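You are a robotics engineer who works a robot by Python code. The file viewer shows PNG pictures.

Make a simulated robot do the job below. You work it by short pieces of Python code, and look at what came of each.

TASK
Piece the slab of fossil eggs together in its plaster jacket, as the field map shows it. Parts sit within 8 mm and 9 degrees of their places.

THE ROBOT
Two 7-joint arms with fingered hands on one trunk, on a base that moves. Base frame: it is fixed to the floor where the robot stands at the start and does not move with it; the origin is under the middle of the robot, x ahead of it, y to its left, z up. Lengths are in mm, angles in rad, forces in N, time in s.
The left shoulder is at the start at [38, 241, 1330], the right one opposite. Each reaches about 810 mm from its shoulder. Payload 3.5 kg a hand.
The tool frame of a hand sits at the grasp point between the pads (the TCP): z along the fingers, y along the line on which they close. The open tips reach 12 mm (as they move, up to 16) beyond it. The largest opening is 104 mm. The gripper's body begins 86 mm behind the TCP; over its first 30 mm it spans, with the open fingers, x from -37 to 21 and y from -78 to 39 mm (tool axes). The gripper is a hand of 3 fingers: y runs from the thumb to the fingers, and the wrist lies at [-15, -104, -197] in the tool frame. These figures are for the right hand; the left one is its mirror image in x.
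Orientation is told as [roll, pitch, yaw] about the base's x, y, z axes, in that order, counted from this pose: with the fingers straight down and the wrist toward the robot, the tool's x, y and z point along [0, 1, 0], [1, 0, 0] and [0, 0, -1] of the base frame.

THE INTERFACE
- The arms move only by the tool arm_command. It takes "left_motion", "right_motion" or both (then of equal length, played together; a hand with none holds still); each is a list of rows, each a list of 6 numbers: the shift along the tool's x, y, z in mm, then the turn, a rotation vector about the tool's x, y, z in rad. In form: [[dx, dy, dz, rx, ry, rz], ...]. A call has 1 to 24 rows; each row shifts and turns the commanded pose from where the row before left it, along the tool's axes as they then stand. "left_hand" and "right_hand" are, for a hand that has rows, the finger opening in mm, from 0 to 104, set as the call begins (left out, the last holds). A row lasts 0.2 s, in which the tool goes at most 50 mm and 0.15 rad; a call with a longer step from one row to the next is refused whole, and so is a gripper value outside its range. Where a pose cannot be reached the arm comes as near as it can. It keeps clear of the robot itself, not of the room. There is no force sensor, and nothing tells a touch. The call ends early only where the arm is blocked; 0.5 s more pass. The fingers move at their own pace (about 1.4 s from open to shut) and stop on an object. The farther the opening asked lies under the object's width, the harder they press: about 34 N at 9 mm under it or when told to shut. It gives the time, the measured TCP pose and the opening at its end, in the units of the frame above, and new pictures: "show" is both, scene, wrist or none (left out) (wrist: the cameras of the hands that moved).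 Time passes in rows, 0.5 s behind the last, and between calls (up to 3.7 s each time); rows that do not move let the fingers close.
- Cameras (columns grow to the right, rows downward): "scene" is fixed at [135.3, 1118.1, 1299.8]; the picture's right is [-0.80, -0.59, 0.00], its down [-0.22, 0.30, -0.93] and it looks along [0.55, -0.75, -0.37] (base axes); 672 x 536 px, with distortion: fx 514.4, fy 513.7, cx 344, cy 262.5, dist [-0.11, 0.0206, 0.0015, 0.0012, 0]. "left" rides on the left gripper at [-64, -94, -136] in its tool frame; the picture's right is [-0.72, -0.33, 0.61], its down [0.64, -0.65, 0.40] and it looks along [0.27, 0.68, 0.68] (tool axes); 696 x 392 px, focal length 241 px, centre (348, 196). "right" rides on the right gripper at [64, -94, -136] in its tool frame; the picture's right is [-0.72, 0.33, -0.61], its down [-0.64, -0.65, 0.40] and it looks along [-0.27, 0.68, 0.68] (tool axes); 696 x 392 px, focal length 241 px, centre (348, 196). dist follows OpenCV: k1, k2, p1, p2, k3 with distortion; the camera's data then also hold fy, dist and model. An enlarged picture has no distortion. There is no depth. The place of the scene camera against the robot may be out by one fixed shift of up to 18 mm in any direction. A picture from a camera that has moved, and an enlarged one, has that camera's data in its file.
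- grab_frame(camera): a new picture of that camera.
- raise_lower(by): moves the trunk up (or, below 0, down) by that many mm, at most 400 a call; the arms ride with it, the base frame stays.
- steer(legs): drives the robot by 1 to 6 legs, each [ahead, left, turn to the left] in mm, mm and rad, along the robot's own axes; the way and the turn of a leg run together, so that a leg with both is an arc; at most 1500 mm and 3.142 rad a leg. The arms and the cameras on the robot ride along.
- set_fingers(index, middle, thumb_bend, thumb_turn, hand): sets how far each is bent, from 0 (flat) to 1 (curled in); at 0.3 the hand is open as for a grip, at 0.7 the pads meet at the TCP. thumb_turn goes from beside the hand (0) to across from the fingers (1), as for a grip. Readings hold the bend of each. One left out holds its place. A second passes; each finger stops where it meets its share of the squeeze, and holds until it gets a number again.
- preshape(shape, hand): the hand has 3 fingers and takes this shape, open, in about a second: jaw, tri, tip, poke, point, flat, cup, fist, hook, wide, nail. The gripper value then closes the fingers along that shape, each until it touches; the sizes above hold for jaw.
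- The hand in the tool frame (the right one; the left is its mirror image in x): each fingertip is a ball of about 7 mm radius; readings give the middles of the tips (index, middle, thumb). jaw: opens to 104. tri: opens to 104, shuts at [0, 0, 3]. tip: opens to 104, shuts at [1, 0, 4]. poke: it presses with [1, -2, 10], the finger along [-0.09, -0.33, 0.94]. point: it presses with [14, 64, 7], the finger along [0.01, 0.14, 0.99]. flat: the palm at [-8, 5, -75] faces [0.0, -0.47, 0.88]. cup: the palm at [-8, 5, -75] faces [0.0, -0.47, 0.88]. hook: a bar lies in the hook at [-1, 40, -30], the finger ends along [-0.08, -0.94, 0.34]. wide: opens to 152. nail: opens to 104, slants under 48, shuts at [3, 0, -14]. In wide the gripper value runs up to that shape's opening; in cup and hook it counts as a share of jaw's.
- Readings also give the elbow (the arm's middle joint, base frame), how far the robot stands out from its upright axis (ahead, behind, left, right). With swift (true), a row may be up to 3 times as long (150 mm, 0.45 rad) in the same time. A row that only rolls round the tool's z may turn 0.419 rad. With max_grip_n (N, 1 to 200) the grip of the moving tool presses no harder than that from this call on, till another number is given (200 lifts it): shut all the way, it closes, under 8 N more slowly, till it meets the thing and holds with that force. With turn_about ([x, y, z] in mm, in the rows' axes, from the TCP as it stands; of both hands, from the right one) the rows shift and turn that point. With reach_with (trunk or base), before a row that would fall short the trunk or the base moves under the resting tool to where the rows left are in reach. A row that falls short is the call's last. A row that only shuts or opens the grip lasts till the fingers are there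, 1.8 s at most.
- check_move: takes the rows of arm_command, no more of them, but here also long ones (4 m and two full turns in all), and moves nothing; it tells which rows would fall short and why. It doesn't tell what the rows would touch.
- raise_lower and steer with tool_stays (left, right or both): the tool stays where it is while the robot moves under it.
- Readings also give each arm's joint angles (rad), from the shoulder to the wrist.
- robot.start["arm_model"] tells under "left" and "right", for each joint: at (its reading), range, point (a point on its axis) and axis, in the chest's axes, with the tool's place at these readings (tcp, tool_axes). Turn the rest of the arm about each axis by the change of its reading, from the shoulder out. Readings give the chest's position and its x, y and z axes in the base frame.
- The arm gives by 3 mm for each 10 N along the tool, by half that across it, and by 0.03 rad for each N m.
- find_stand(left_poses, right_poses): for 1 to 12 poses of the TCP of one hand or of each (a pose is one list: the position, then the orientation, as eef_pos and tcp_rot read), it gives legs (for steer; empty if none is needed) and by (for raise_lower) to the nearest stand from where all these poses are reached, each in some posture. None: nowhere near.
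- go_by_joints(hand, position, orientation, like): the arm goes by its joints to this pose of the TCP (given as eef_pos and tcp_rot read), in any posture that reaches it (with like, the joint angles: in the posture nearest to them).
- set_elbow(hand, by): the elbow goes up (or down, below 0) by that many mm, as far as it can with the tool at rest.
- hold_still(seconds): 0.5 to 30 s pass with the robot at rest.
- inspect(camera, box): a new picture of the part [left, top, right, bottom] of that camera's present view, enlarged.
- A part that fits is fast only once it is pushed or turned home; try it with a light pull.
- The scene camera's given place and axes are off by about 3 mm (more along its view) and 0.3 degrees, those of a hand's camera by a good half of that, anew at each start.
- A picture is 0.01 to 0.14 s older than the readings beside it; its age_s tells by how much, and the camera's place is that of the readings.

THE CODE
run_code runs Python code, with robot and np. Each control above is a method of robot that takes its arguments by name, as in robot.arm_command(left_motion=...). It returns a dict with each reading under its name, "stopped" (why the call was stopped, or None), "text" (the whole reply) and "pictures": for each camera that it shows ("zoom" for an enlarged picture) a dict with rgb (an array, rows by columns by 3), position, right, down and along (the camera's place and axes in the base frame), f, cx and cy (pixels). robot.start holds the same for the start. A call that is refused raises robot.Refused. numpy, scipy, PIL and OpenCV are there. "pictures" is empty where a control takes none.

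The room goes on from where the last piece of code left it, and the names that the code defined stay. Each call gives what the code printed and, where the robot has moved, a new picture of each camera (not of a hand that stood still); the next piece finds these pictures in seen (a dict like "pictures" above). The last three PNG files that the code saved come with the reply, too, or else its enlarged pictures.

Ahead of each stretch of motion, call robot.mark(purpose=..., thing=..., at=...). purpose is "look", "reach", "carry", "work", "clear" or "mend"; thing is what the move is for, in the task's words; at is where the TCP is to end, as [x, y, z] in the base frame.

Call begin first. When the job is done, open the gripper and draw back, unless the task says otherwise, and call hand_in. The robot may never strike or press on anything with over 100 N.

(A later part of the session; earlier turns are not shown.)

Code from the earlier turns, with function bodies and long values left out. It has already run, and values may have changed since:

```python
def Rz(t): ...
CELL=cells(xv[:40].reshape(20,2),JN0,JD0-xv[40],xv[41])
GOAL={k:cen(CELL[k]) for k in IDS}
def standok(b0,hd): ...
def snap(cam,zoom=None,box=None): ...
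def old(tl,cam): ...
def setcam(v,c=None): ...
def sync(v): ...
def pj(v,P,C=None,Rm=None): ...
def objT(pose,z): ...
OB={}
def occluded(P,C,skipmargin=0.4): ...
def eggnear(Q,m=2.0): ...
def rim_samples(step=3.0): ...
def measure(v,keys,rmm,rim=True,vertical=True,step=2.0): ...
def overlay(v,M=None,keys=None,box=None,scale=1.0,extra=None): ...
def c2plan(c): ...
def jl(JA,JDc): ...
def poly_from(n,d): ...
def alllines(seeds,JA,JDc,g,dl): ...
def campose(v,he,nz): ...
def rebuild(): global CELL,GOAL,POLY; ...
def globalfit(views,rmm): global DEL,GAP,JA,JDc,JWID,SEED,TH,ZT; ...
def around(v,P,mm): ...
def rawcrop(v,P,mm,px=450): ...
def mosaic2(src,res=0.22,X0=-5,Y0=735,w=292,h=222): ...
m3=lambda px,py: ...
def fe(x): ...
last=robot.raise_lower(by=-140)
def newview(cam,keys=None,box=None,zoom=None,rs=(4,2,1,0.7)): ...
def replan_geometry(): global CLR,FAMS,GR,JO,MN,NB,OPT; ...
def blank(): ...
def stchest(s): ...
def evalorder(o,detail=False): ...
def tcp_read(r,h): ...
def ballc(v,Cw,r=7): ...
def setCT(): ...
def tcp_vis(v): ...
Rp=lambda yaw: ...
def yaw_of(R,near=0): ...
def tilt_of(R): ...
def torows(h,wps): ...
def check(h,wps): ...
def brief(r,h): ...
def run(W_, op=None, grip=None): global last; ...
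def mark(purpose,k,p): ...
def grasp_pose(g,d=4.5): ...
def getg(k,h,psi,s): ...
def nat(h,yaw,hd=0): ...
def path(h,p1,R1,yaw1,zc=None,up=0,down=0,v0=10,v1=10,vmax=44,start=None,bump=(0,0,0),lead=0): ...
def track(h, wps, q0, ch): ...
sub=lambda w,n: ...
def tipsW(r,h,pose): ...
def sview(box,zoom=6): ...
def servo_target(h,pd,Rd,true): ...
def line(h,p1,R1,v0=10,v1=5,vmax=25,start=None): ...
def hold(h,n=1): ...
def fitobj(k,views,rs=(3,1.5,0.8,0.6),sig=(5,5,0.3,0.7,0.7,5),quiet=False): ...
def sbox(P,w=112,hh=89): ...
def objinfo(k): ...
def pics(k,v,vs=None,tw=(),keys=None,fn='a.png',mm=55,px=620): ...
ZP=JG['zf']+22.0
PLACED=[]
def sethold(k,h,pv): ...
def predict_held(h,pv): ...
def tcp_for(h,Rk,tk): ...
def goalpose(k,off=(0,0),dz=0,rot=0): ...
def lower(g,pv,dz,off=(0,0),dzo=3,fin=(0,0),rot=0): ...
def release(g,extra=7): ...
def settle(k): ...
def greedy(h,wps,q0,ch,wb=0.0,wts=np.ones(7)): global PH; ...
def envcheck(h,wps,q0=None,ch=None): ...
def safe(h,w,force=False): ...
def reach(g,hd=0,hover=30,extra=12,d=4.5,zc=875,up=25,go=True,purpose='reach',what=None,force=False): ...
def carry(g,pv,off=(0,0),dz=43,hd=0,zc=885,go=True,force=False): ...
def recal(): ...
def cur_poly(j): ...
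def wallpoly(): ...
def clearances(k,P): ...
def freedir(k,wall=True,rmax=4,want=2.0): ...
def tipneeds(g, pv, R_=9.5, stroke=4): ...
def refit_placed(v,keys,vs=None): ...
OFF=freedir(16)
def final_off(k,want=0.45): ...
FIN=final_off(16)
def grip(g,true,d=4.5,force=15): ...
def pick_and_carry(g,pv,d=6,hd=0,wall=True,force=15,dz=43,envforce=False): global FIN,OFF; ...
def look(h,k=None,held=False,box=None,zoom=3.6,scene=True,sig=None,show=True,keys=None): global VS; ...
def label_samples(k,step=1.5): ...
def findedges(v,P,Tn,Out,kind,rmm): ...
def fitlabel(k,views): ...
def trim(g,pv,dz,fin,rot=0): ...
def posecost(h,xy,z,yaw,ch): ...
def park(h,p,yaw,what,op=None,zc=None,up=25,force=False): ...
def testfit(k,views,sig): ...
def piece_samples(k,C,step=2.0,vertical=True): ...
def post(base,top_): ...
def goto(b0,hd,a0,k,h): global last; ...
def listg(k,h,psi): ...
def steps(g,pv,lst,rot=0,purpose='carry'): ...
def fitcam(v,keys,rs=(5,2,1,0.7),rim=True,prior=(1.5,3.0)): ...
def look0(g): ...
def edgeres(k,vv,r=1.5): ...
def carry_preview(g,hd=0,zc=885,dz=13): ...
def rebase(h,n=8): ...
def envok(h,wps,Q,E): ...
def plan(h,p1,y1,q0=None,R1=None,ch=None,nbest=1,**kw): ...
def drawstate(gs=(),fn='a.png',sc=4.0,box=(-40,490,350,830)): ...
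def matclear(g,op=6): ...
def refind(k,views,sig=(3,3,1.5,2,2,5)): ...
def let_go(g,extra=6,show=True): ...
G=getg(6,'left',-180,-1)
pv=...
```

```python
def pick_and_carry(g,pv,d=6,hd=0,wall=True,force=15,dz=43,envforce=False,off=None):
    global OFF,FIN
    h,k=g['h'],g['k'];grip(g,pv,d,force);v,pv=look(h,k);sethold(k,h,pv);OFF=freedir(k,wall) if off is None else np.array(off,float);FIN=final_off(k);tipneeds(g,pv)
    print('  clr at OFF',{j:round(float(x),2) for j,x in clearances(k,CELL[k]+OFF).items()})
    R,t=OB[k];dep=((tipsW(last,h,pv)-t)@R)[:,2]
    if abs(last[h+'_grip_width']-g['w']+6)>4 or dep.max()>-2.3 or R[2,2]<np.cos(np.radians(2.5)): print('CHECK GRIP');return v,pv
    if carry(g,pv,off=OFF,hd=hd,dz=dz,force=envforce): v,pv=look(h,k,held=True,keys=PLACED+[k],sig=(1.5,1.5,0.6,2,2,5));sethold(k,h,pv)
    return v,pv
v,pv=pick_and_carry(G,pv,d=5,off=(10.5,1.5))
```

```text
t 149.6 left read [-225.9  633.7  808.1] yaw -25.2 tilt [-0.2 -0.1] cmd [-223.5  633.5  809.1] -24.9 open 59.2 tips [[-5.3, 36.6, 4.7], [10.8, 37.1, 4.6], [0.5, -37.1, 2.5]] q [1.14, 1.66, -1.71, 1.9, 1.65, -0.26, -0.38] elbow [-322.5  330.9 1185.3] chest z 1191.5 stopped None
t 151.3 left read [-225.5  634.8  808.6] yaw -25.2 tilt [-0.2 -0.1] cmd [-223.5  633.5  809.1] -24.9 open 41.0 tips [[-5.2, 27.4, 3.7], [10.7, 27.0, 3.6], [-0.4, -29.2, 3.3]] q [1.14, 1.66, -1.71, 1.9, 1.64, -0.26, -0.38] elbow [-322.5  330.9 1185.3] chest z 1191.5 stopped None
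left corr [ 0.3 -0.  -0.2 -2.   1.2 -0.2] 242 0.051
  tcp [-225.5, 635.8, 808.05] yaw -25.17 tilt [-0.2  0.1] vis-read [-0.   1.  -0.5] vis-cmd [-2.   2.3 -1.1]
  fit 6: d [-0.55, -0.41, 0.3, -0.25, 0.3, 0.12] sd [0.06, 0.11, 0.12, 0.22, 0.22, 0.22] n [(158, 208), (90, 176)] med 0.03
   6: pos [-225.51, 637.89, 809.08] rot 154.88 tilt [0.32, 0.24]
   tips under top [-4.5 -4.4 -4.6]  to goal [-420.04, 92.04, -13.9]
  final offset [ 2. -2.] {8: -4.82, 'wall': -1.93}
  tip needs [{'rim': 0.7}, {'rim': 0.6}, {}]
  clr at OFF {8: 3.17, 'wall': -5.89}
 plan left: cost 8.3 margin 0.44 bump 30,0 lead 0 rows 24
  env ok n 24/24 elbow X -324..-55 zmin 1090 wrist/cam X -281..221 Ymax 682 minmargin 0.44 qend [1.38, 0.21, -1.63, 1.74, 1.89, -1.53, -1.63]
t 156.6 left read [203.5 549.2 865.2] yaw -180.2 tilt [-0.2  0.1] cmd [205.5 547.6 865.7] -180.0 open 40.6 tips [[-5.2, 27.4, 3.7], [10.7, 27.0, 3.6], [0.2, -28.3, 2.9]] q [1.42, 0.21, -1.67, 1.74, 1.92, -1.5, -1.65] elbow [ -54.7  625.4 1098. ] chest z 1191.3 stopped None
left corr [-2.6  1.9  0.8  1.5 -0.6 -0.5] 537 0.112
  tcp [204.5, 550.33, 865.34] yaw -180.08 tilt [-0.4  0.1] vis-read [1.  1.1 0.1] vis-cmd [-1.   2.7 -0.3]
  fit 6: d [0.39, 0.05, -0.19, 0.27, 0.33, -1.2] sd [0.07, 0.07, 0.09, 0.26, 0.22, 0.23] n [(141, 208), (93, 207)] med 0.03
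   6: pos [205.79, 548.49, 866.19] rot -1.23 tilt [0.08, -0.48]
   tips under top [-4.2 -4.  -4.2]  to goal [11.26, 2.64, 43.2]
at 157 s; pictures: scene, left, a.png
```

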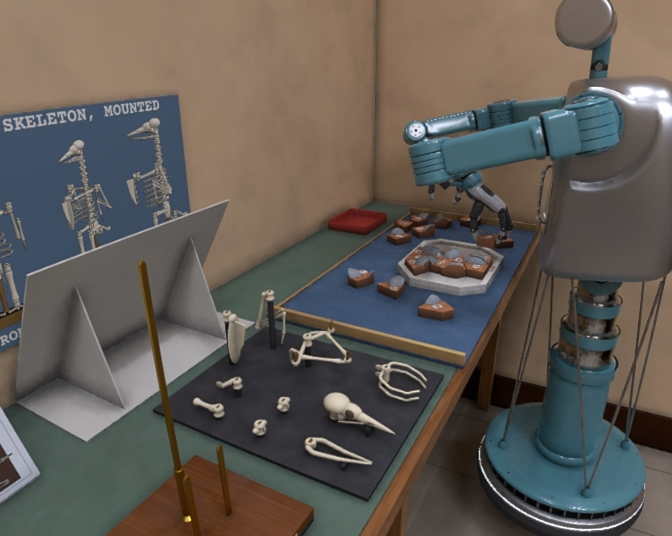

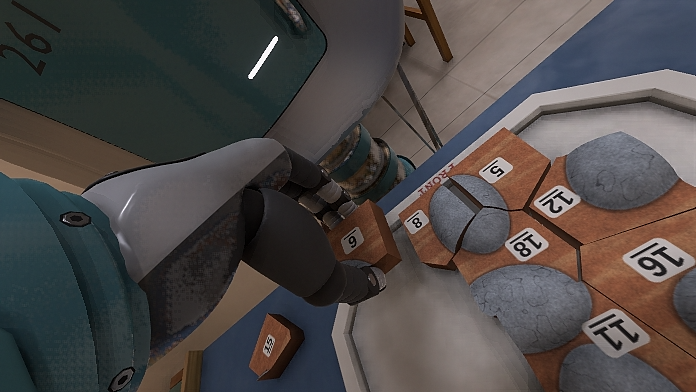

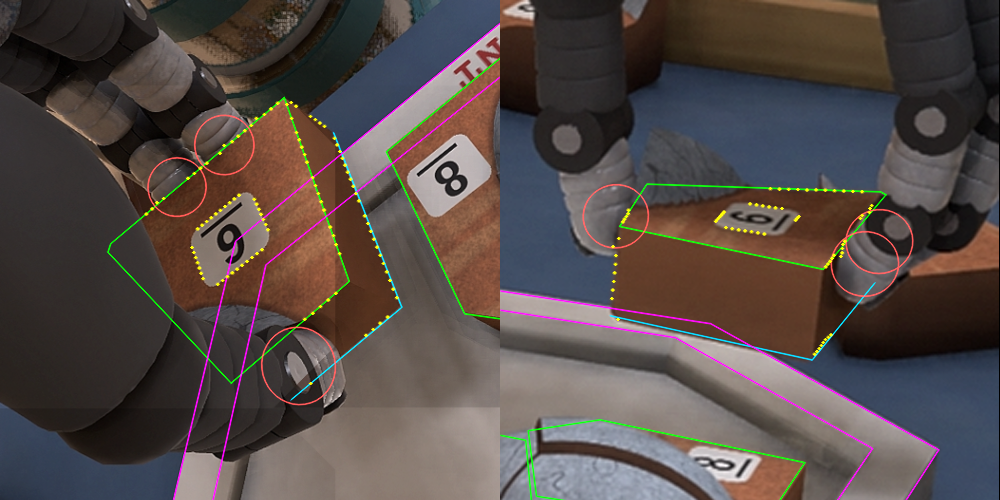

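```python
refit_placed(v,[8,18,5,12],VS);blank()
steps(G,pv,[((10.5,0.8),11.5),((0.3,0.4),11)])
v,pv=look('left',6,held=True,keys=PLACED+[6],sig=(1,1,0.4,1.5,1.5,4),show=False);sethold(6,'left',pv)
R,t=OB[8];OB[8]=(R,np.r_[GOAL[8]+[1,0.3],ZP]);refind(8,[v,VS],sig=(3,3,0.3,0.5,0.5,4));settle(8);refit_placed(v,[8,18,5,12],VS);pics(6,v,VS,tipsW(last,'left',pv),keys=PLACED+[6],mm=80,px=600)
print({j:round(float(x),2) for j,x in clearances(6,cur_poly(6)).items()});tipneeds(G,pv)
```

```text
8: off nominal [7.63, 1.35] rot 0.59 moved [-0.09, -0.33, -0.03] sd [0.05, 0.05, 0.18] n 205 med 0.03
   18: off nominal [1.53, 0.03] rot -0.21 moved [-0.1, -0.09, -0.21] sd [0.05, 0.07, 0.24] n 125 med 0.03
   5: off nominal [0.71, -0.24] rot -0.63 moved [-0.2, -0.29, -0.04] sd [0.05, 0.04, 0.15] n 296 med 0.03
   12: off nominal [-2.13, 0.29] rot 0.20 moved [0.13, 0.06, -0.06] sd [0.05, 0.05, 0.17] n 149 med 0.02
t 158.5 left read [194.2 547.  833.2] yaw -178.6 tilt [-0.8  0.1] cmd [194.5 545.4 833.5] -178.8 open 40.6 tips [[-5.2, 27.4, 3.7], [10.7, 27.0, 3.6], [-0.2, -29.5, 2.7]] q [1.36, 0.24, -1.7, 1.72, 1.86, -1.46, -1.68] elbow [ -65.8  613.8 1080.6] chest z 1191.3 stopped None
left corr [-2.2  2.3 -0.6  1.7 -2.1 -0.2] 451 0.04
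  tcp [193.64, 547.33, 832.97] yaw -178.72 tilt [-0.9  0.2] vis-read [-0.6  0.3 -0.2] vis-cmd [-0.9  2.  -0.5]
  fit 6: d [-0.11, 0.02, -0.06, -0.04, -0.12, 0.31] sd [0.07, 0.07, 0.08, 0.24, 0.21, 0.22] n [(116, 173), (144, 172)] med 0.04
   6: pos [194.86, 545.55, 833.77] rot 0.43 tilt [-0.09, 0.06]
   tips under top [-4.1 -4.  -3.9]  to goal [0.33, -0.3, 10.78]
  refind 8: pos [148.78, 551.85, 822.81] rot 0.40 tilt [0.04, -0.01] to goal [1.13, 0.23, -0.17] n 201 sd [0.07, 0.06, 0.13, 0.27, 0.3, 0.21] med 0.022
   8: off nominal [1.08, 0.29] rot 0.42 moved [-0.05, 0.06, 0.02] sd [0.06, 0.06, 0.2] n 200 med 0.04
   18: off nominal [1.47, -0.03] rot -0.31 moved [-0.06, -0.06, -0.09] sd [0.05, 0.08, 0.3] n 122 med 0.04
   5: off nominal [0.67, -0.27] rot -0.60 moved [-0.04, -0.03, 0.03] sd [0.05, 0.05, 0.17] n 289 med 0.04
   12: off nominal [-2.18, 0.27] rot 0.21 moved [-0.05, -0.02, 0.01] sd [0.05, 0.05, 0.18] n 155 med 0.01
{8: -0.02, 'wall': 0.39}
  tip needs [{'rim': 0.3}, {'rim': 0.2}, {}]
at 159 s; pictures: scene, left, a.png
```

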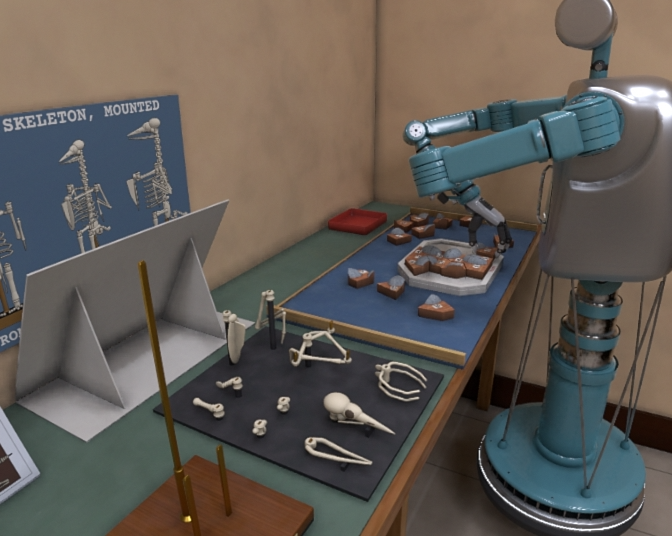

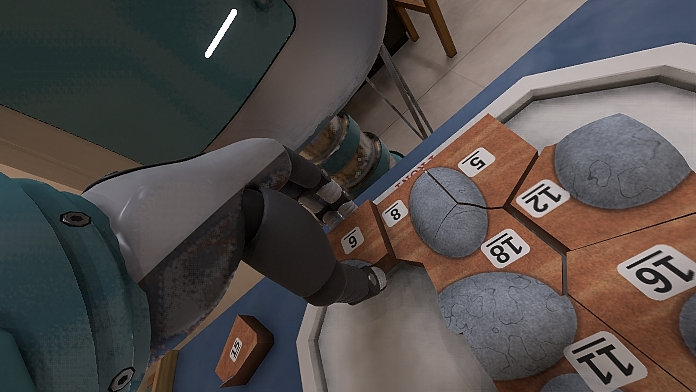

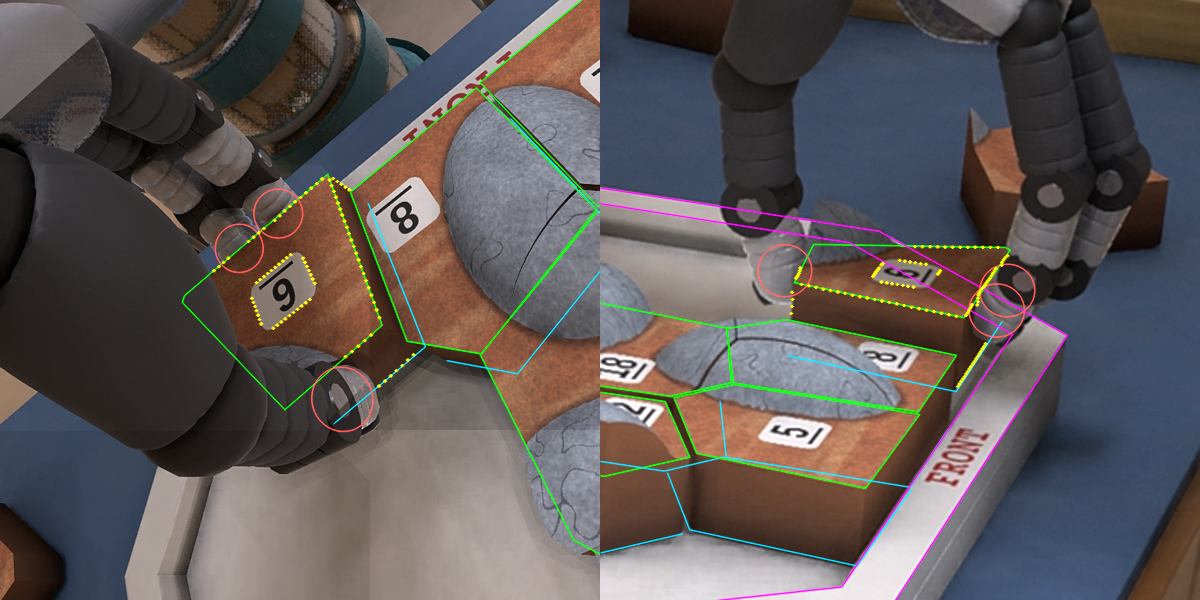

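```python
steps(G,pv,[((0.35,0.1),0.9)])
v,pv=look('left',6,held=True,keys=PLACED+[6],sig=(1,1,0.4,1.5,1.5,4),show=False);sethold(6,'left',pv)
if OB[6][1][2]-ZP<2.5: ok,v,pv=let_go(G,6);print(ok);refit_placed(v,[8],VS)
listg(20,'left',-132)
```

```text
t 159.3 left read [193.5 546.4 823. ] yaw -179.2 tilt [-0.9 -0. ] cmd [194.6 545.8 823.6] -179.2 open 41.0 tips [[-6.4, 27.9, 3.2], [10.7, 27.0, 3.6], [-0.2, -29.5, 2.7]] q [1.35, 0.23, -1.73, 1.69, 1.86, -1.45, -1.71] elbow [ -60.8  613.5 1081.2] chest z 1192.6 stopped None
left corr [-2.2  2.7  0.7  0.3  0.5  1.4] 457 0.038
  tcp [192.81, 548.05, 822.93] yaw -179.21 tilt [-0.9  0. ] vis-read [-0.7  1.6 -0.1] vis-cmd [-1.8  2.3 -0.6]
  fit 6: d [-0.01, 0.02, 0.08, 0.06, 0.25, -0.15] sd [0.11, 0.07, 0.09, 0.27, 0.26, 0.3] n [(87, 169), (121, 157)] med 0.04
   6: pos [194.01, 546.28, 823.82] rot -0.21 tilt [0.28, 0.07]
   tips under top [-3.7 -4.  -4. ]  to goal [-0.52, 0.43, 0.83]
t 160.5 left read [193.7 546.4 823.1] yaw -179.2 tilt [-0.9 -0. ] cmd [194.6 545.8 823.6] -179.2 open 52.2 tips [[-6.0, 33.3, 5.3], [10.7, 34.1, 3.5], [0.1, -35.3, 3.1]] q [1.35, 0.23, -1.73, 1.69, 1.86, -1.45, -1.71] elbow [ -60.8  613.5 1081.2] chest z 1192.6 stopped None
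left corr [-2.2  2.7  0.6  0.1  0.2  1.1] 445 0.037
  tcp [192.99, 548.0, 822.97] yaw -179.20 tilt [-0.9  0.1] vis-read [-0.7  1.6 -0.1] vis-cmd [-1.6  2.2 -0.6]
  fit 6: d [-0.0, 0.46, -0.09, 0.03, -0.05, 0.42] sd [0.12, 0.07, 0.1, 0.27, 0.3, 0.32] n [(92, 168), (122, 151)] med 0.05
   6: pos [194.01, 546.74, 822.89] rot 0.21 tilt [-0.05, -0.03]
   tips under top [-4.7 -2.9 -3.6]  to goal [-0.52, 0.89, -0.09]
  refind 6: pos [194.01, 546.74, 822.89] rot 0.21 tilt [-0.05, -0.03] to goal [-0.52, 0.89, -0.09] n 214 sd [0.12, 0.07, 0.1, 0.27, 0.3, 0.32] med 0.049
   6: off nominal [-0.57, 0.93] rot 0.21 moved [-0.05, 0.04, 0.01] sd [0.11, 0.06, 0.29] n 213 med 0.05
True
   8: off nominal [0.05, 0.12] rot 0.12 moved [-1.02, -0.18, -0.3] sd [0.1, 0.06, 0.28] n 153 med 0.02
  piece 20 psi -132 skew 3 w 47.0 s_com -0.3
   s -8 mg 3.2 H {6: 17} dist {6: 6.4} M {}
   s -6 mg 5.2 H {} dist {6: 7.8} M {}
   s -4 mg 7.2 H {} dist {6: 9.3} M {}
   s -2 mg 9.2 H {} dist {6: 11.0} M {}
   s 0 mg 11.2 H {} dist {6: 12.8} M {}
   s 2 mg 9.5 H {} dist {} M {}
   s 4 mg 7.5 H {} dist {} M {}
   s 6 mg 5.5 H {} dist {} M {}
   s 8 mg 3.5 H {} dist {} M {}
at 161 s; pictures: scene, left, a.png
```

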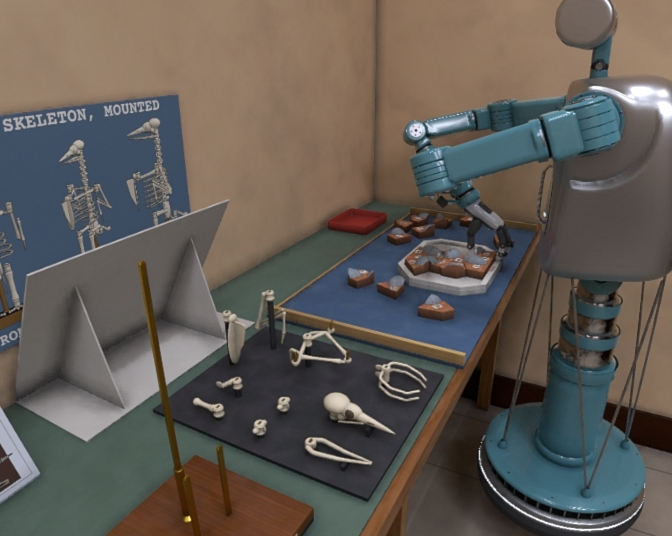

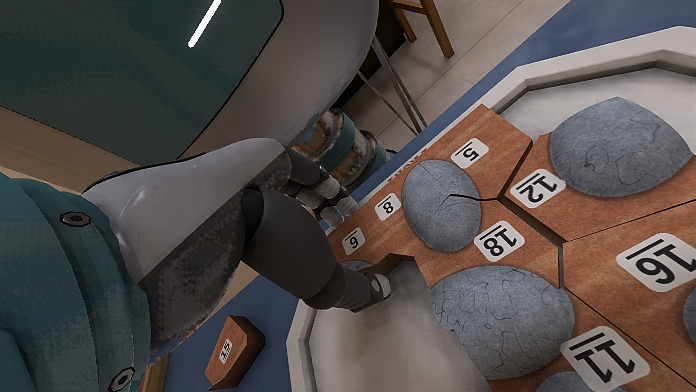

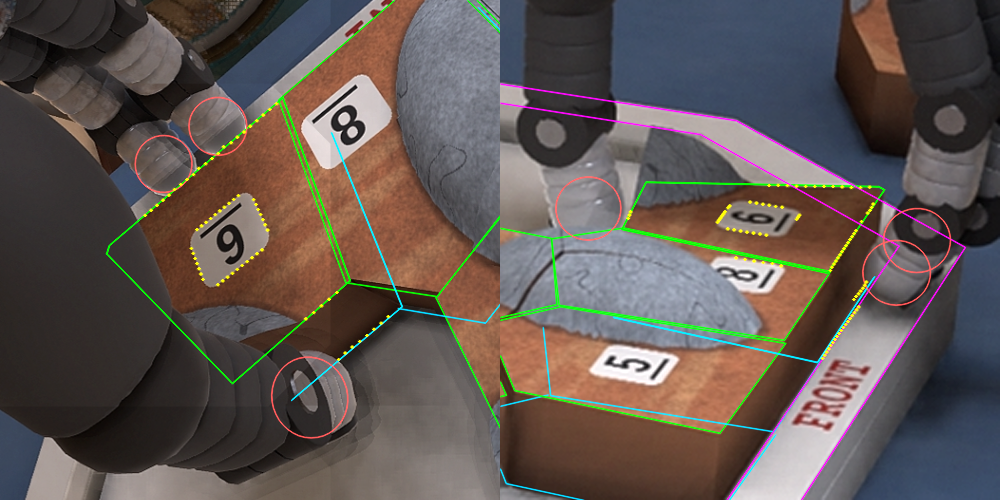

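```python
G=getg(20,'left',-132,1)
if carry_preview(G) and reach(G): v,pv=look0(G);pics(20,v,None,tipsW(last,'left',pv),px=600)
```

```text
plan left: cost 12.2 margin 0.01 bump 60,50 lead 0 rows 36
  env ok n 36/36 elbow X -285..-63 zmin 1053 wrist/cam X -64..209 Ymax 724 minmargin 0.01 qend [1.05, 0.81, -1.42, 1.99, 0.57, -1.92, 2.33]
 plan left: cost 11.6 margin 0.00 bump 60,50 lead 0 rows 31
  env ok n 31/31 elbow X -264..-106 zmin 1058 wrist/cam X -13..164 Ymax 724 minmargin 0.00 qend [1.39, 0.38, -1.74, 1.85, 1.74, -0.97, -0.99]
pick [-67.1 697.4 808.3] 69.1 place [231.1 566.7 835.5] -132.1 10 every row is in reach
 plan left: cost 11.7 margin 0.00 bump 60,50 lead 0 rows 35
  env ok n 35/35 elbow X -285..-63 zmin 1071 wrist/cam X -64..209 Ymax 724 minmargin 0.00 qend [1.13, 0.83, -1.43, 2.05, 0.65, -1.97, 2.34]
t 168.4 left read [-69.4 697.7 837. ] yaw 69.2 tilt [0.1 0.1] cmd [-67.1 697.4 838.3] 69.1 open 57.8 tips [[-6.4, 35.6, 3.4], [11.2, 36.5, 4.3], [0.0, -37.0, 2.5]] q [1.18, 0.84, -1.48, 2.05, 0.68, -1.94, 2.37] elbow [-229.   527.1 1077.8] chest z 1192.4 stopped None
left corr [-0.5  0.9 -0.6 -1.1  0.4 -0.6] 282 0.055
  tcp [-69.95, 699.18, 836.67] yaw 69.28 tilt [0.  0.2] vis-read [-0.5  1.5 -0.3] vis-cmd [-2.8  1.7 -1.7]
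  fit 20: d [-0.13, -0.1, -0.07, -0.01, -0.02, -0.14] sd [0.1, 0.08, 0.1, 0.1, 0.1, 0.21] n [(160, 182)] med 0.09
   label 20 [14.84, 3.11] 33 0.02
at 168 s; pictures: scene, left, a.png
```

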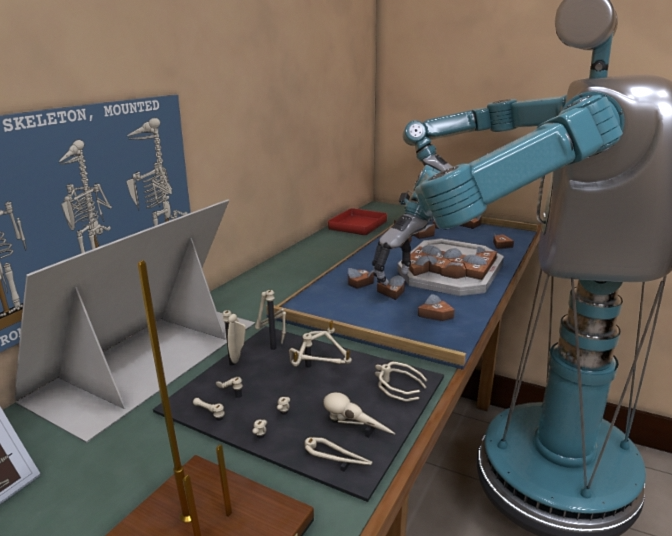

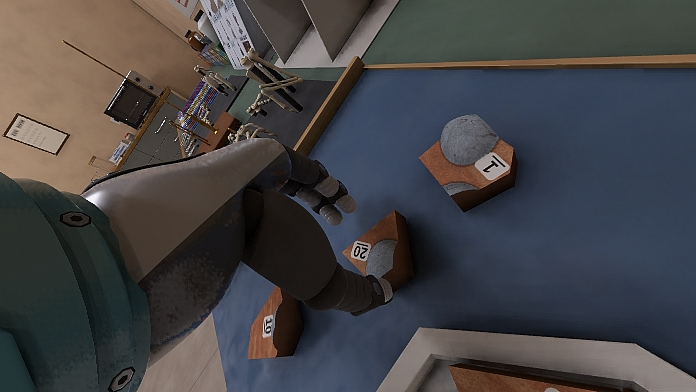

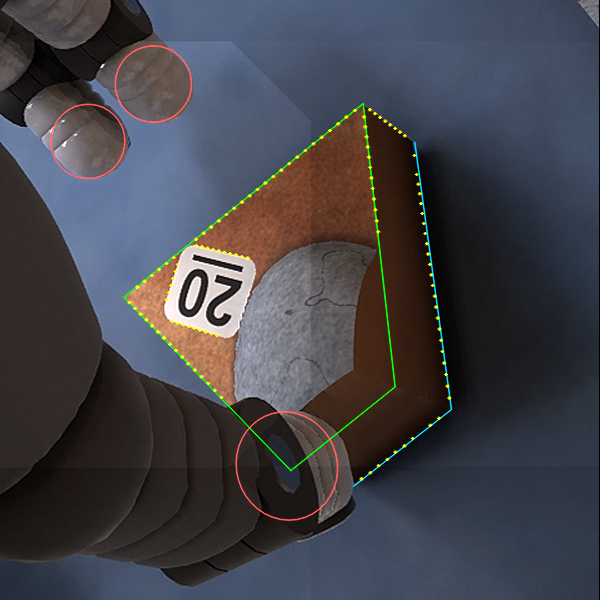

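```python
v,pv=pick_and_carry(G,pv,d=5,wall=True)
```

```text
t 169.5 left read [-64.9 696.9 808.8] yaw 68.8 tilt [ 0.  -0.3] cmd [-64.5 695.6 809.4] 68.8 open 57.8 tips [[-6.4, 35.6, 3.4], [11.2, 36.5, 4.3], [0.0, -37.0, 2.5]] q [1.12, 0.82, -1.51, 2.0, 0.61, -1.89, 2.38] elbow [-218.2  522.3 1065.6] chest z 1192.4 stopped None
t 171.2 left read [-65.1 697.1 808.8] yaw 68.8 tilt [-0.1 -0.3] cmd [-64.5 695.6 809.4] 68.8 open 40.6 tips [[-6.2, 28.0, 3.6], [10.8, 28.4, 4.0], [-0.5, -28.9, 2.2]] q [1.12, 0.82, -1.51, 2.0, 0.61, -1.89, 2.38] elbow [-218.2  522.3 1065.6] chest z 1192.4 stopped None
left corr [ 0.7  2.2 -0.1 -1.2 -0.7  0.5] 191 0.049
  tcp [-66.76, 697.77, 808.7] yaw 68.84 tilt [-0.1 -0.2] vis-read [-1.7  0.7 -0.1] vis-cmd [-2.3  2.2 -0.7]
  fit 20: d [0.51, -0.25, 0.13, -0.71, -0.43, 0.39] sd [0.12, 0.08, 0.14, 0.31, 0.46, 0.28] n [(115, 179), (135, 210)] med 0.07
   20: pos [-69.8, 699.3, 808.9] rot -158.50 tilt [-0.45, 0.72]
   tips under top [-3.4 -4.  -2.8]  to goal [-302.96, 135.79, -14.09]
  at goal {6: 0.68, 'wall': 0.89} offset [0.4 2.5] clr 2.08
  final offset [-0. -0.] {6: 0.68, 'wall': 0.89}
  tip needs [{'rim': -0.4}, {'rim': 0.2}, {}]
  clr at OFF {6: 2.08, 'wall': 2.22}
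 plan left: cost 10.8 margin 0.03 bump 60,50 lead 0 rows 30
  env ok n 30/30 elbow X -263..-106 zmin 1069 wrist/cam X -13..166 Ymax 721 minmargin 0.03 qend [1.48, 0.38, -1.74, 1.88, 1.84, -0.98, -0.99]
t 178.0 left read [231.6 568.1 866.5] yaw -132.3 tilt [-0.6 -0.7] cmd [232.9 567.  866.3] -132.7 open 40.2 tips [[-6.5, 26.6, 3.8], [10.8, 28.4, 4.0], [-0.5, -28.9, 2.2]] q [1.52, 0.38, -1.79, 1.88, 1.87, -0.93, -1.0] elbow [-106.6  617.2 1132.2] chest z 1192.6 stopped None
left corr [-1.7  0.6 -0.2  0.8  0.3 -0.2] 379 0.042
  tcp [231.28, 568.92, 865.81] yaw -132.39 tilt [-0.7 -0.7] vis-read [-0.3  0.8 -0.7] vis-cmd [-1.7  2.  -0.4]
  fit 20: d [-0.18, 0.14, -0.91, -0.33, -1.7, -0.63] sd [0.21, 0.14, 0.23, 0.56, 0.39, 0.48] n [(95, 180), (76, 138)] med 0.06
   20: pos [233.38, 566.54, 865.14] rot -0.37 tilt [-1.69, 0.22]
   tips under top [-3.2 -3.9 -1.1]  to goal [0.22, 3.03, 42.15]
at 178 s; pictures: scene, left, a.png
```

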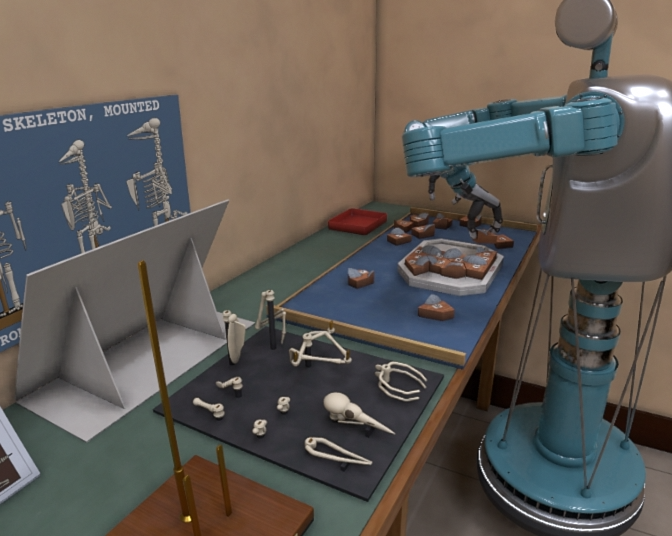

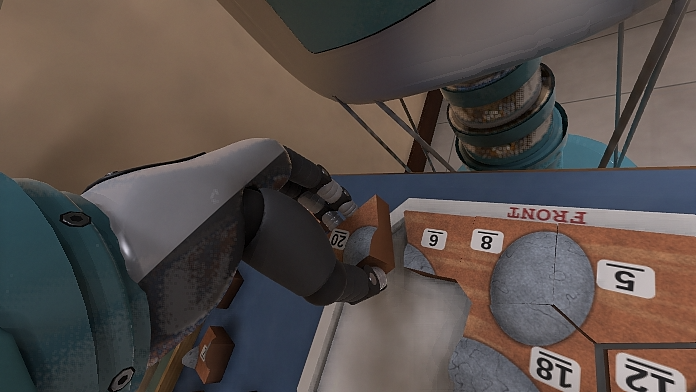

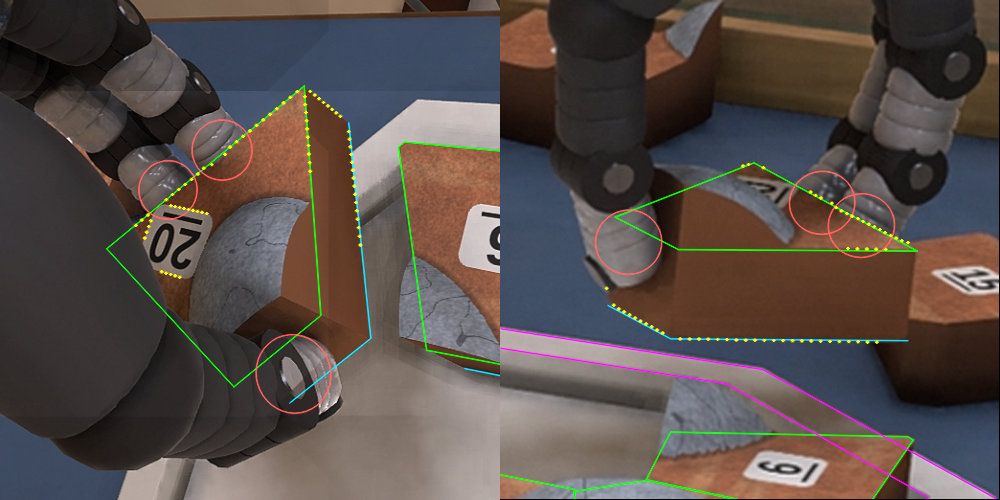

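```python
steps(G,pv,[(OFF,4.5)])
v,pv=look('left',20,held=True,keys=PLACED+[20],sig=(1,1,0.5,1.5,1.5,4));sethold(20,'left',pv)
print({j:round(float(x),2) for j,x in clearances(20,cur_poly(20)).items()});tipneeds(G,pv)
```

```text
t 179.5 left read [231.9 567.7 828.4] yaw -132.3 tilt [ 0.9 -1.6] cmd [233.2 566.4 828.7] -132.3 open 40.2 tips [[-6.5, 26.6, 3.8], [10.8, 28.4, 4.0], [-0.5, -28.9, 2.2]] q [1.46, 0.34, -1.83, 1.81, 1.81, -0.92, -1.02] elbow [ -93.8  615.1 1109.5] chest z 1192.6 stopped None
left corr [-1.9  1.9 -0.9  0.8  1.6 -0.1] 274 0.024
  tcp [231.66, 569.12, 828.23] yaw -132.30 tilt [ 0.7 -1.6] vis-read [-0.2  1.5 -0.2] vis-cmd [-1.5  2.7 -0.5]
  fit 20: d [-0.2, 0.11, 0.26, -0.27, 0.37, -0.34] sd [0.18, 0.12, 0.26, 0.68, 0.43, 0.44] n [(77, 145), (50, 88)] med 0.05
   20: pos [233.55, 566.86, 827.75] rot -0.64 tilt [0.36, 0.27]
   tips under top [-3.5 -4.  -1.4]  to goal [0.38, 3.34, 4.76]
{6: 2.05, 'wall': 2.51}
  tip needs [{'rim': -0.3}, {'rim': 0.2}, {}]
at 179 s; pictures: scene, left, a.png
```

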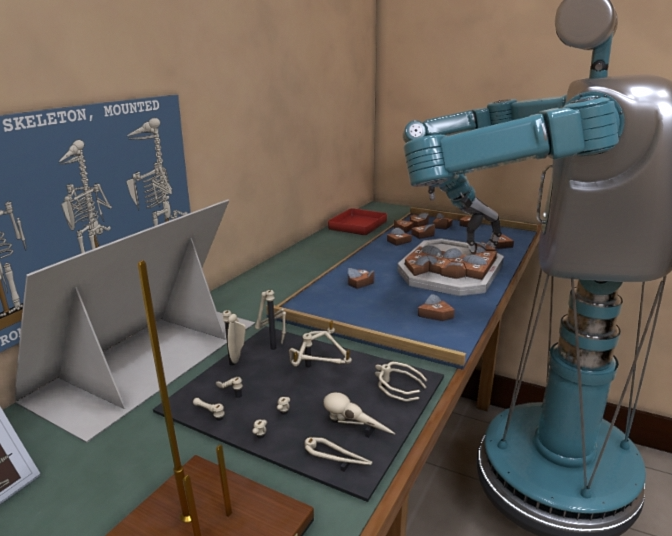

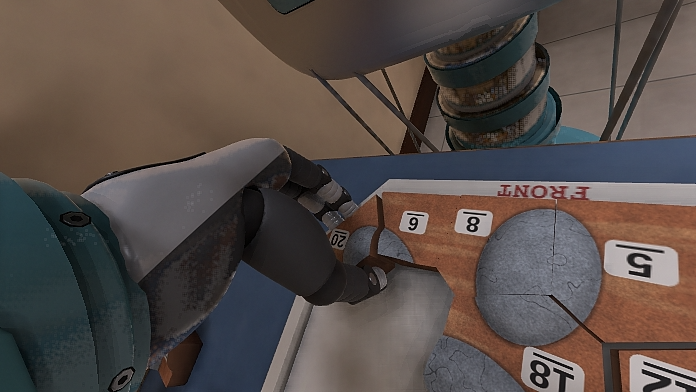

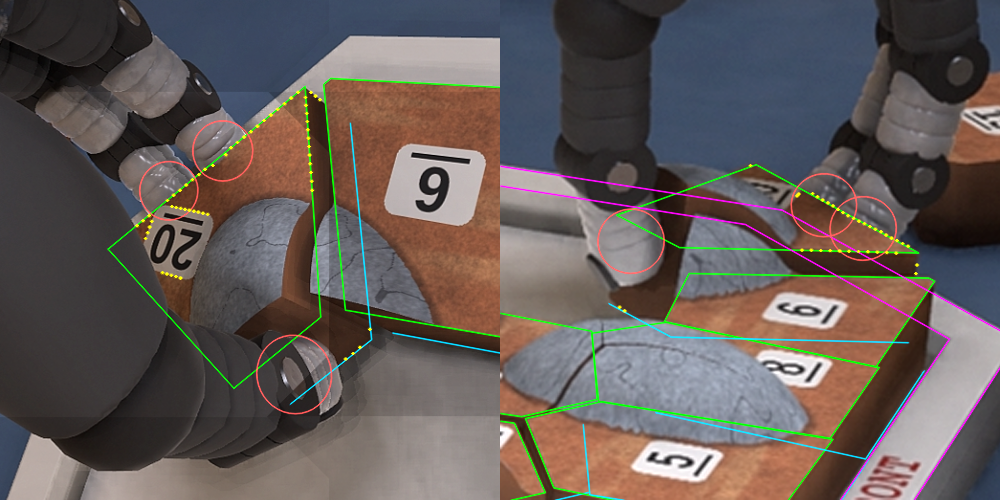

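```python
steps(G,pv,[((0.2,-0.6),1.0)])
v,pv=look('left',20,held=True,keys=PLACED+[20],sig=(1,1,0.4,1.5,1.5,4),show=False);sethold(20,'left',pv);print({j:round(float(x),2) for j,x in clearances(20,cur_poly(20)).items()})
if OB[20][1][2]-ZP<2.5 and np.linalg.norm(OB[20][1][:2]-GOAL[20])<1.3: ok,v,pv=let_go(G,6);print(ok);refit_placed(v,[6,8],VS)
listg(1,'left',-85)
```

```text
t 180.1 left read [232.  563.3 824.5] yaw -131.8 tilt [ 0.6 -1.1] cmd [233.  562.4 824.9] -131.6 open 40.2 tips [[-6.5, 26.6, 3.8], [10.8, 28.4, 4.0], [-0.5, -28.9, 2.2]] q [1.45, 0.35, -1.84, 1.83, 1.79, -0.89, -1.0] elbow [ -96.9  614.9 1105.4] chest z 1192.6 stopped None
left corr [-2.2  0.7 -0.2  0.7  0.5 -0.4] 260 0.023
  tcp [231.08, 565.31, 824.57] yaw -131.76 tilt [ 0.6 -1.2] vis-read [-0.9  2.   0.1] vis-cmd [-1.9  2.9 -0.3]
  fit 20: d [-0.03, -0.07, 0.04, 0.25, 0.02, 0.22] sd [0.2, 0.13, 0.29, 0.75, 0.51, 0.49] n [(71, 139), (43, 92)] med 0.05
   20: pos [232.96, 562.99, 824.13] rot 0.12 tilt [-0.02, -0.26]
   tips under top [-3.4 -4.  -1.5]  to goal [-0.2, -0.52, 1.14]
{6: 0.35, 'wall': 0.62}
t 181.3 left read [230.9 563.2 825.5] yaw -131.9 tilt [ 0.6 -1.1] cmd [233.  562.4 824.9] -131.6 open 52.5 tips [[-5.9, 32.7, 4.1], [11.2, 33.4, 3.7], [-0.5, -34.8, 2.9]] q [1.45, 0.35, -1.84, 1.83, 1.79, -0.89, -1.0] elbow [ -96.9  614.9 1105.4] chest z 1192.6 stopped None
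left corr [-1.2  1.5  0.5  1.6  1.4  0.9] 253 0.028
  tcp [231.54, 564.43, 824.63] yaw -131.82 tilt [ 0.5 -1.1] vis-read [ 0.6  1.3 -0.9] vis-cmd [-1.4  2.  -0.3]
  fit 20: d [0.01, -0.59, 0.08, 0.01, 0.39, -0.45] sd [0.3, 0.13, 0.4, 0.87, 0.8, 0.5] n [(65, 139), (45, 92)] med 0.02
   20: pos [232.97, 562.4, 823.07] rot -0.32 tilt [0.39, -0.01]
   tips under top [-2.6 -2.4 -1.2]  to goal [-0.19, -1.11, 0.08]
  refind 20: pos [232.98, 562.41, 823.06] rot -0.35 tilt [0.38, 0.03] to goal [-0.19, -1.1, 0.08] n 110 sd [0.3, 0.13, 0.4, 0.87, 0.8, 0.5] med 0.02
   20: off nominal [-0.23, -1.14] rot -0.17 moved [-0.05, -0.04, 0.18] sd [0.13, 0.08, 0.24] n 108 med 0.03
True
   6: off nominal [-0.47, 0.88] rot 0.14 moved [0.1, -0.05, -0.07] sd [0.11, 0.04, 0.2] n 214 med 0.04
   8: off nominal [0.11, 0.11] rot 0.05 moved [0.06, -0.01, -0.07] sd [0.1, 0.05, 0.22] n 155 med 0.03
  piece 1 psi -85 skew -9 w 57.6 s_com -0.9
   s 0 mg 3.0 H {18: 8, 20: 15} dist {18: 0.0, 20: 7.2} M {}
   s 2 mg 5.0 H {18: 8, 20: 12} dist {18: 0.0, 20: 9.0} M {}
   s 4 mg 6.9 H {18: 11} dist {18: 0.0, 20: 10.8} M {}
   s 6 mg 4.9 H {18: 13} dist {18: 0.0, 20: 12.6} M {}
   s 8 mg 2.9 H {18: 15} dist {18: 0.0} M {}
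at 181 s; pictures: scene, left, a.png
```

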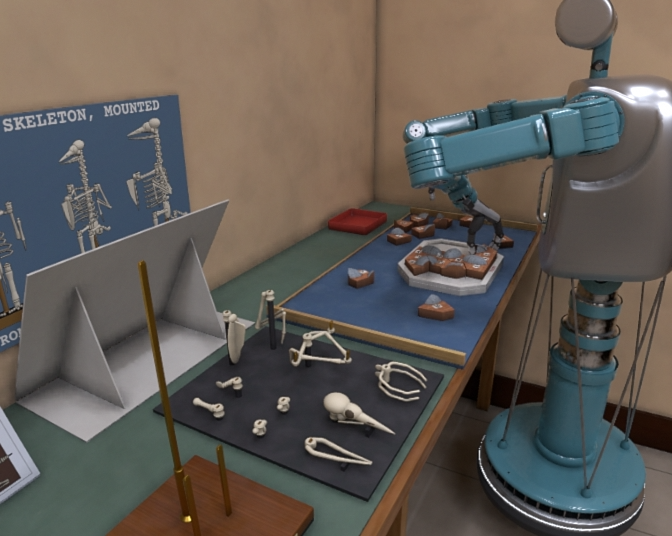

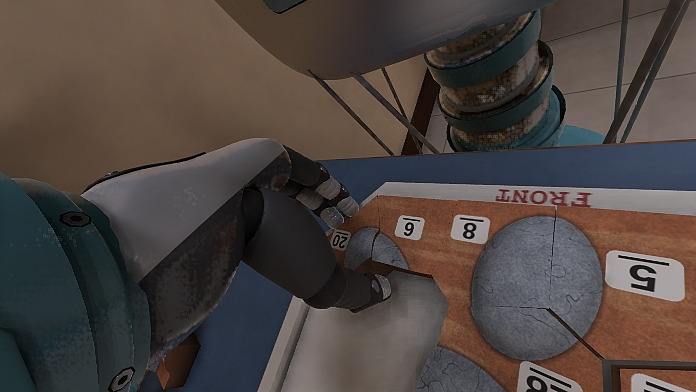

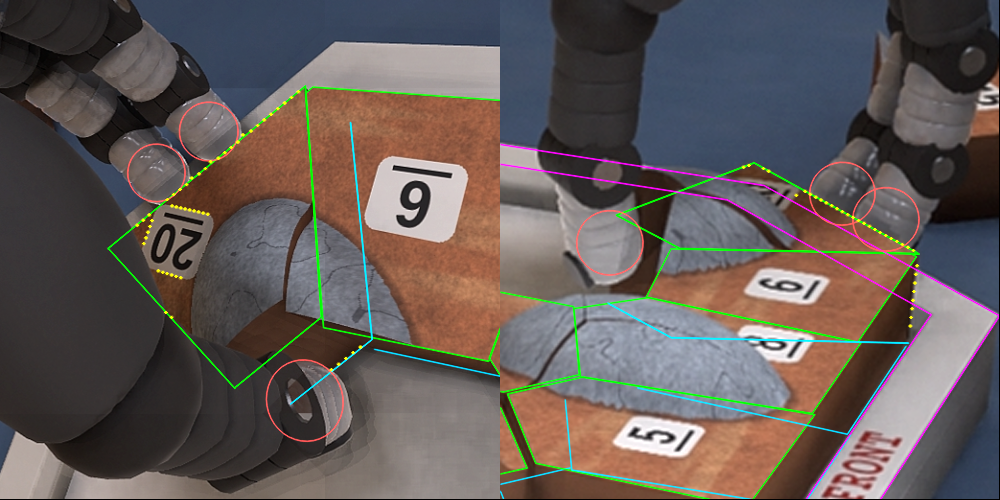

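```python
G=getg(1,'left',-85,3);print(G['H'],G['mg'])
if carry_preview(G) and reach(G): v,pv=look0(G);pics(1,v,None,tipsW(last,'left',pv),px=600)
print(freedir(1,rmax=8,want=2.6))
```

```text
{18: np.float64(9.624683338054577), 15: np.float64(13.221544633729806)} 6.00857335772943
 plan left: cost 9.1 margin 0.19 bump 60,50 lead 0 rows 30
  env ok n 30/30 elbow X -243..-98 zmin 1077 wrist/cam X -8..169 Ymax 818 minmargin 0.19 qend [1.26, 0.62, -1.54, 1.58, 0.68, -1.74, 2.22]
 plan left: cost 7.5 margin 0.16 bump 30,0 lead 0 rows 25
  env ok n 25/25 elbow X -224..-175 zmin 1082 wrist/cam X 39..128 Ymax 818 minmargin 0.16 qend [1.53, 0.62, -1.96, 2.13, 1.04, -0.61, 0.2]
pick [-53.  791.3 808.3] 69.0 place [190.3 601.  835.5] -85.1 10 every row is in reach
 plan left: cost 8.7 margin 0.17 bump 60,50 lead 0 rows 29
  env ok n 29/29 elbow X -243..-98 zmin 1091 wrist/cam X -8..169 Ymax 818 minmargin 0.17 qend [1.31, 0.64, -1.52, 1.64, 0.72, -1.8, 2.21]
t 182.2 left read [232.1 562.5 851.2] yaw -131.3 tilt [ 0.6 -1. ] cmd [232.9 562.5 851.8] -131.6 open 52.4 tips [[-5.9, 32.7, 4.1], [11.2, 33.4, 3.7], [0.0, -33.6, 2.8]] q [1.51, 0.36, -1.82, 1.88, 1.82, -0.9, -0.95] elbow [-102.6  617.3 1121. ] chest z 1193.6 stopped None
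t 188.4 left read [-54.3 792.3 837. ] yaw 69.0 tilt [-0.1 -0.3] cmd [-53.  791.3 838.3] 69.0 open 70.2 tips [[-5.6, 41.9, 4.0], [10.8, 41.8, 4.0], [0.0, -42.3, 2.6]] q [1.32, 0.65, -1.54, 1.65, 0.73, -1.79, 2.22] elbow [-179.3  574.7 1093.8] chest z 1192.4 stopped None
left corr [-0.7  1.3  1.1  1.1  0.9  0.4] 80 0.046
  tcp [-55.27, 792.73, 838.82] yaw 69.04 tilt [-0.2 -0.3] vis-read [-0.9  0.5  1.8] vis-cmd [-2.3  1.4  0.5]
  fit 1: d [-0.02, -0.03, -0.02, -0.01, 0.02, -0.04] sd [0.08, 0.05, 0.09, 0.1, 0.09, 0.17] n [(149, 192)] med 0.06
   label 1 [-17.79, -9.94] 35 0.03
  at goal {11: 5.25, 18: -0.93, 8: 0.49, 6: -0.3, 20: 1.16, 'wall': 47.24} offset [4.  6.9] clr 2.39
[4.  6.9]
at 188 s; pictures: scene, left, a.png
```

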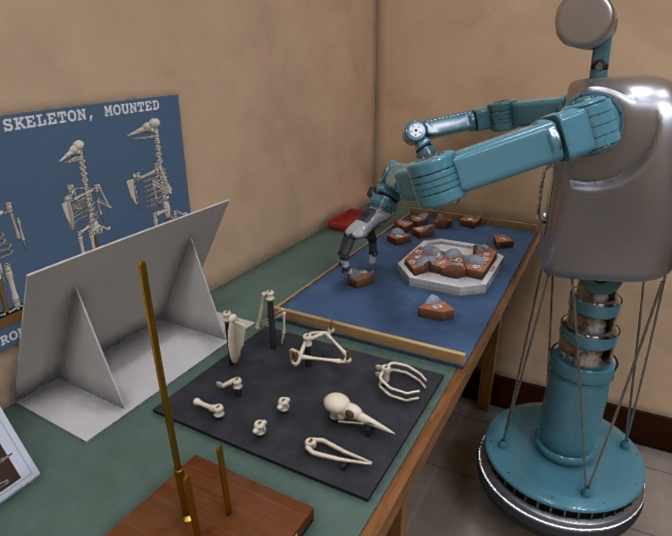

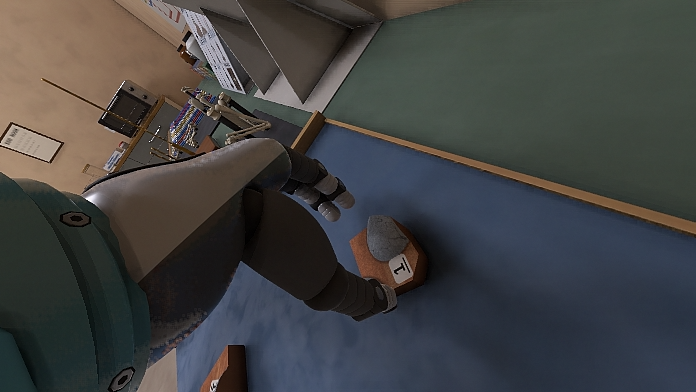

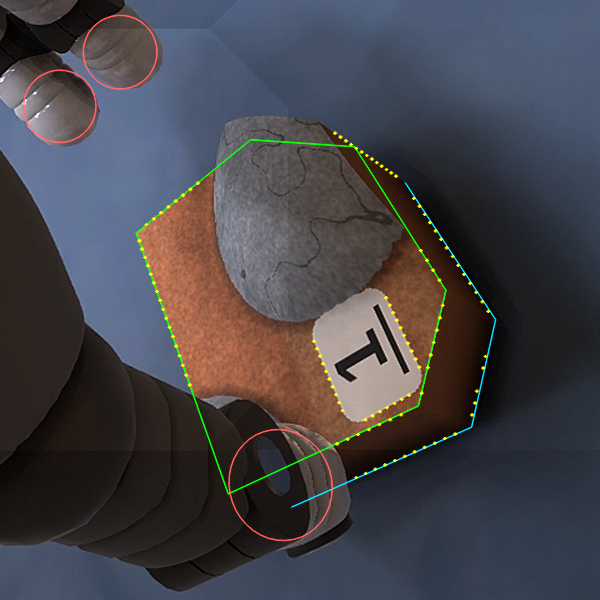

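```python
pv=(np.r_[pv[0][:2],837.3],pv[1])
v,pv=pick_and_carry(G,pv,d=4.3,off=(3.8,6.3))
```

```text
t 189.5 left read [-52.8 789.5 808.5] yaw 69.0 tilt [0.4 0.2] cmd [-50.7 789.8 809.6] 68.9 open 70.2 tips [[-5.6, 41.9, 4.0], [10.8, 41.8, 4.0], [0.0, -42.3, 2.6]] q [1.29, 0.62, -1.58, 1.59, 0.72, -1.73, 2.23] elbow [-172.2  574.4 1080.2] chest z 1192.0 stopped None
t 191.2 left read [-52.7 789.6 808.2] yaw 69.0 tilt [0.4 0.2] cmd [-50.7 789.8 809.6] 68.9 open 50.7 tips [[-6.1, 31.7, 3.8], [11.8, 32.0, 4.4], [0.8, -34.6, 3.0]] q [1.29, 0.62, -1.58, 1.59, 0.71, -1.73, 2.23] elbow [-172.2  574.4 1080.2] chest z 1192.0 stopped None
left corr [0. 0. 0. 0. 0. 0.] 0 0
  tcp [-55.34, 788.93, 809.94] yaw 69.16 tilt [0.1 0.2] vis-read [-2.6 -0.7  1.7] vis-cmd [-4.7 -0.9  0.4]
  fit 1: d [-1.18, -2.49, 1.08, -0.91, 0.2, 1.09] sd [0.11, 0.06, 0.13, 0.39, 0.21, 0.2] n [(119, 191), (95, 154)] med 0.05
   1: pos [-52.39, 791.31, 809.9] rot 155.15 tilt [0.21, 0.93]
   tips under top [-3.7 -4.6 -3. ]  to goal [-242.23, 193.37, -13.09]
  final offset [1.6 1. ] {18: 0.6, 8: 2.31, 6: 0.57, 20: 0.54}
  tip needs [{}, {}, {18: 15.8}]
  clr at OFF {11: 7.87, 18: 2.41, 8: 7.71, 6: 5.66, 20: 2.15, 'wall': 49.26}
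 plan left: cost 7.1 margin 0.18 bump 30,0 lead 0 rows 24
  env ok n 24/24 elbow X -219..-166 zmin 1086 wrist/cam X 41..132 Ymax 817 minmargin 0.18 qend [1.67, 0.59, -1.99, 2.14, 1.19, -0.58, 0.17]
t 196.4 left read [198.9 609.4 865.2] yaw -85.9 tilt [-0.3 -0.5] cmd [198.6 608.3 865.7] -86.0 open 50.5 tips [[-6.1, 31.7, 3.8], [11.7, 31.9, 4.2], [0.8, -34.6, 3.0]] q [1.66, 0.6, -1.99, 2.14, 1.19, -0.58, 0.16] elbow [-169.3  601.4 1164.2] chest z 1192.4 stopped None
left corr [-2.2 -0.  -0.5 -0.9  0.8 -1.6] 695 0.054
  tcp [197.51, 611.15, 866.02] yaw -85.89 tilt [-0.4 -0.5] vis-read [-1.4  1.8  0.8] vis-cmd [-1.1  2.9  0.3]
  fit 1: d [0.0, 0.0, -0.51, -0.62, -0.4, -0.38] sd [0.15, 0.09, 0.2, 0.31, 0.3, 0.19] n [(122, 191), (93, 177)] med 0.05
   1: pos [195.84, 607.75, 865.49] rot -0.26 tilt [-0.77, 0.34]
   tips under top [-3.5 -3.9 -2.2]  to goal [5.99, 9.82, 42.5]
at 196 s; pictures: scene, left, a.png
```

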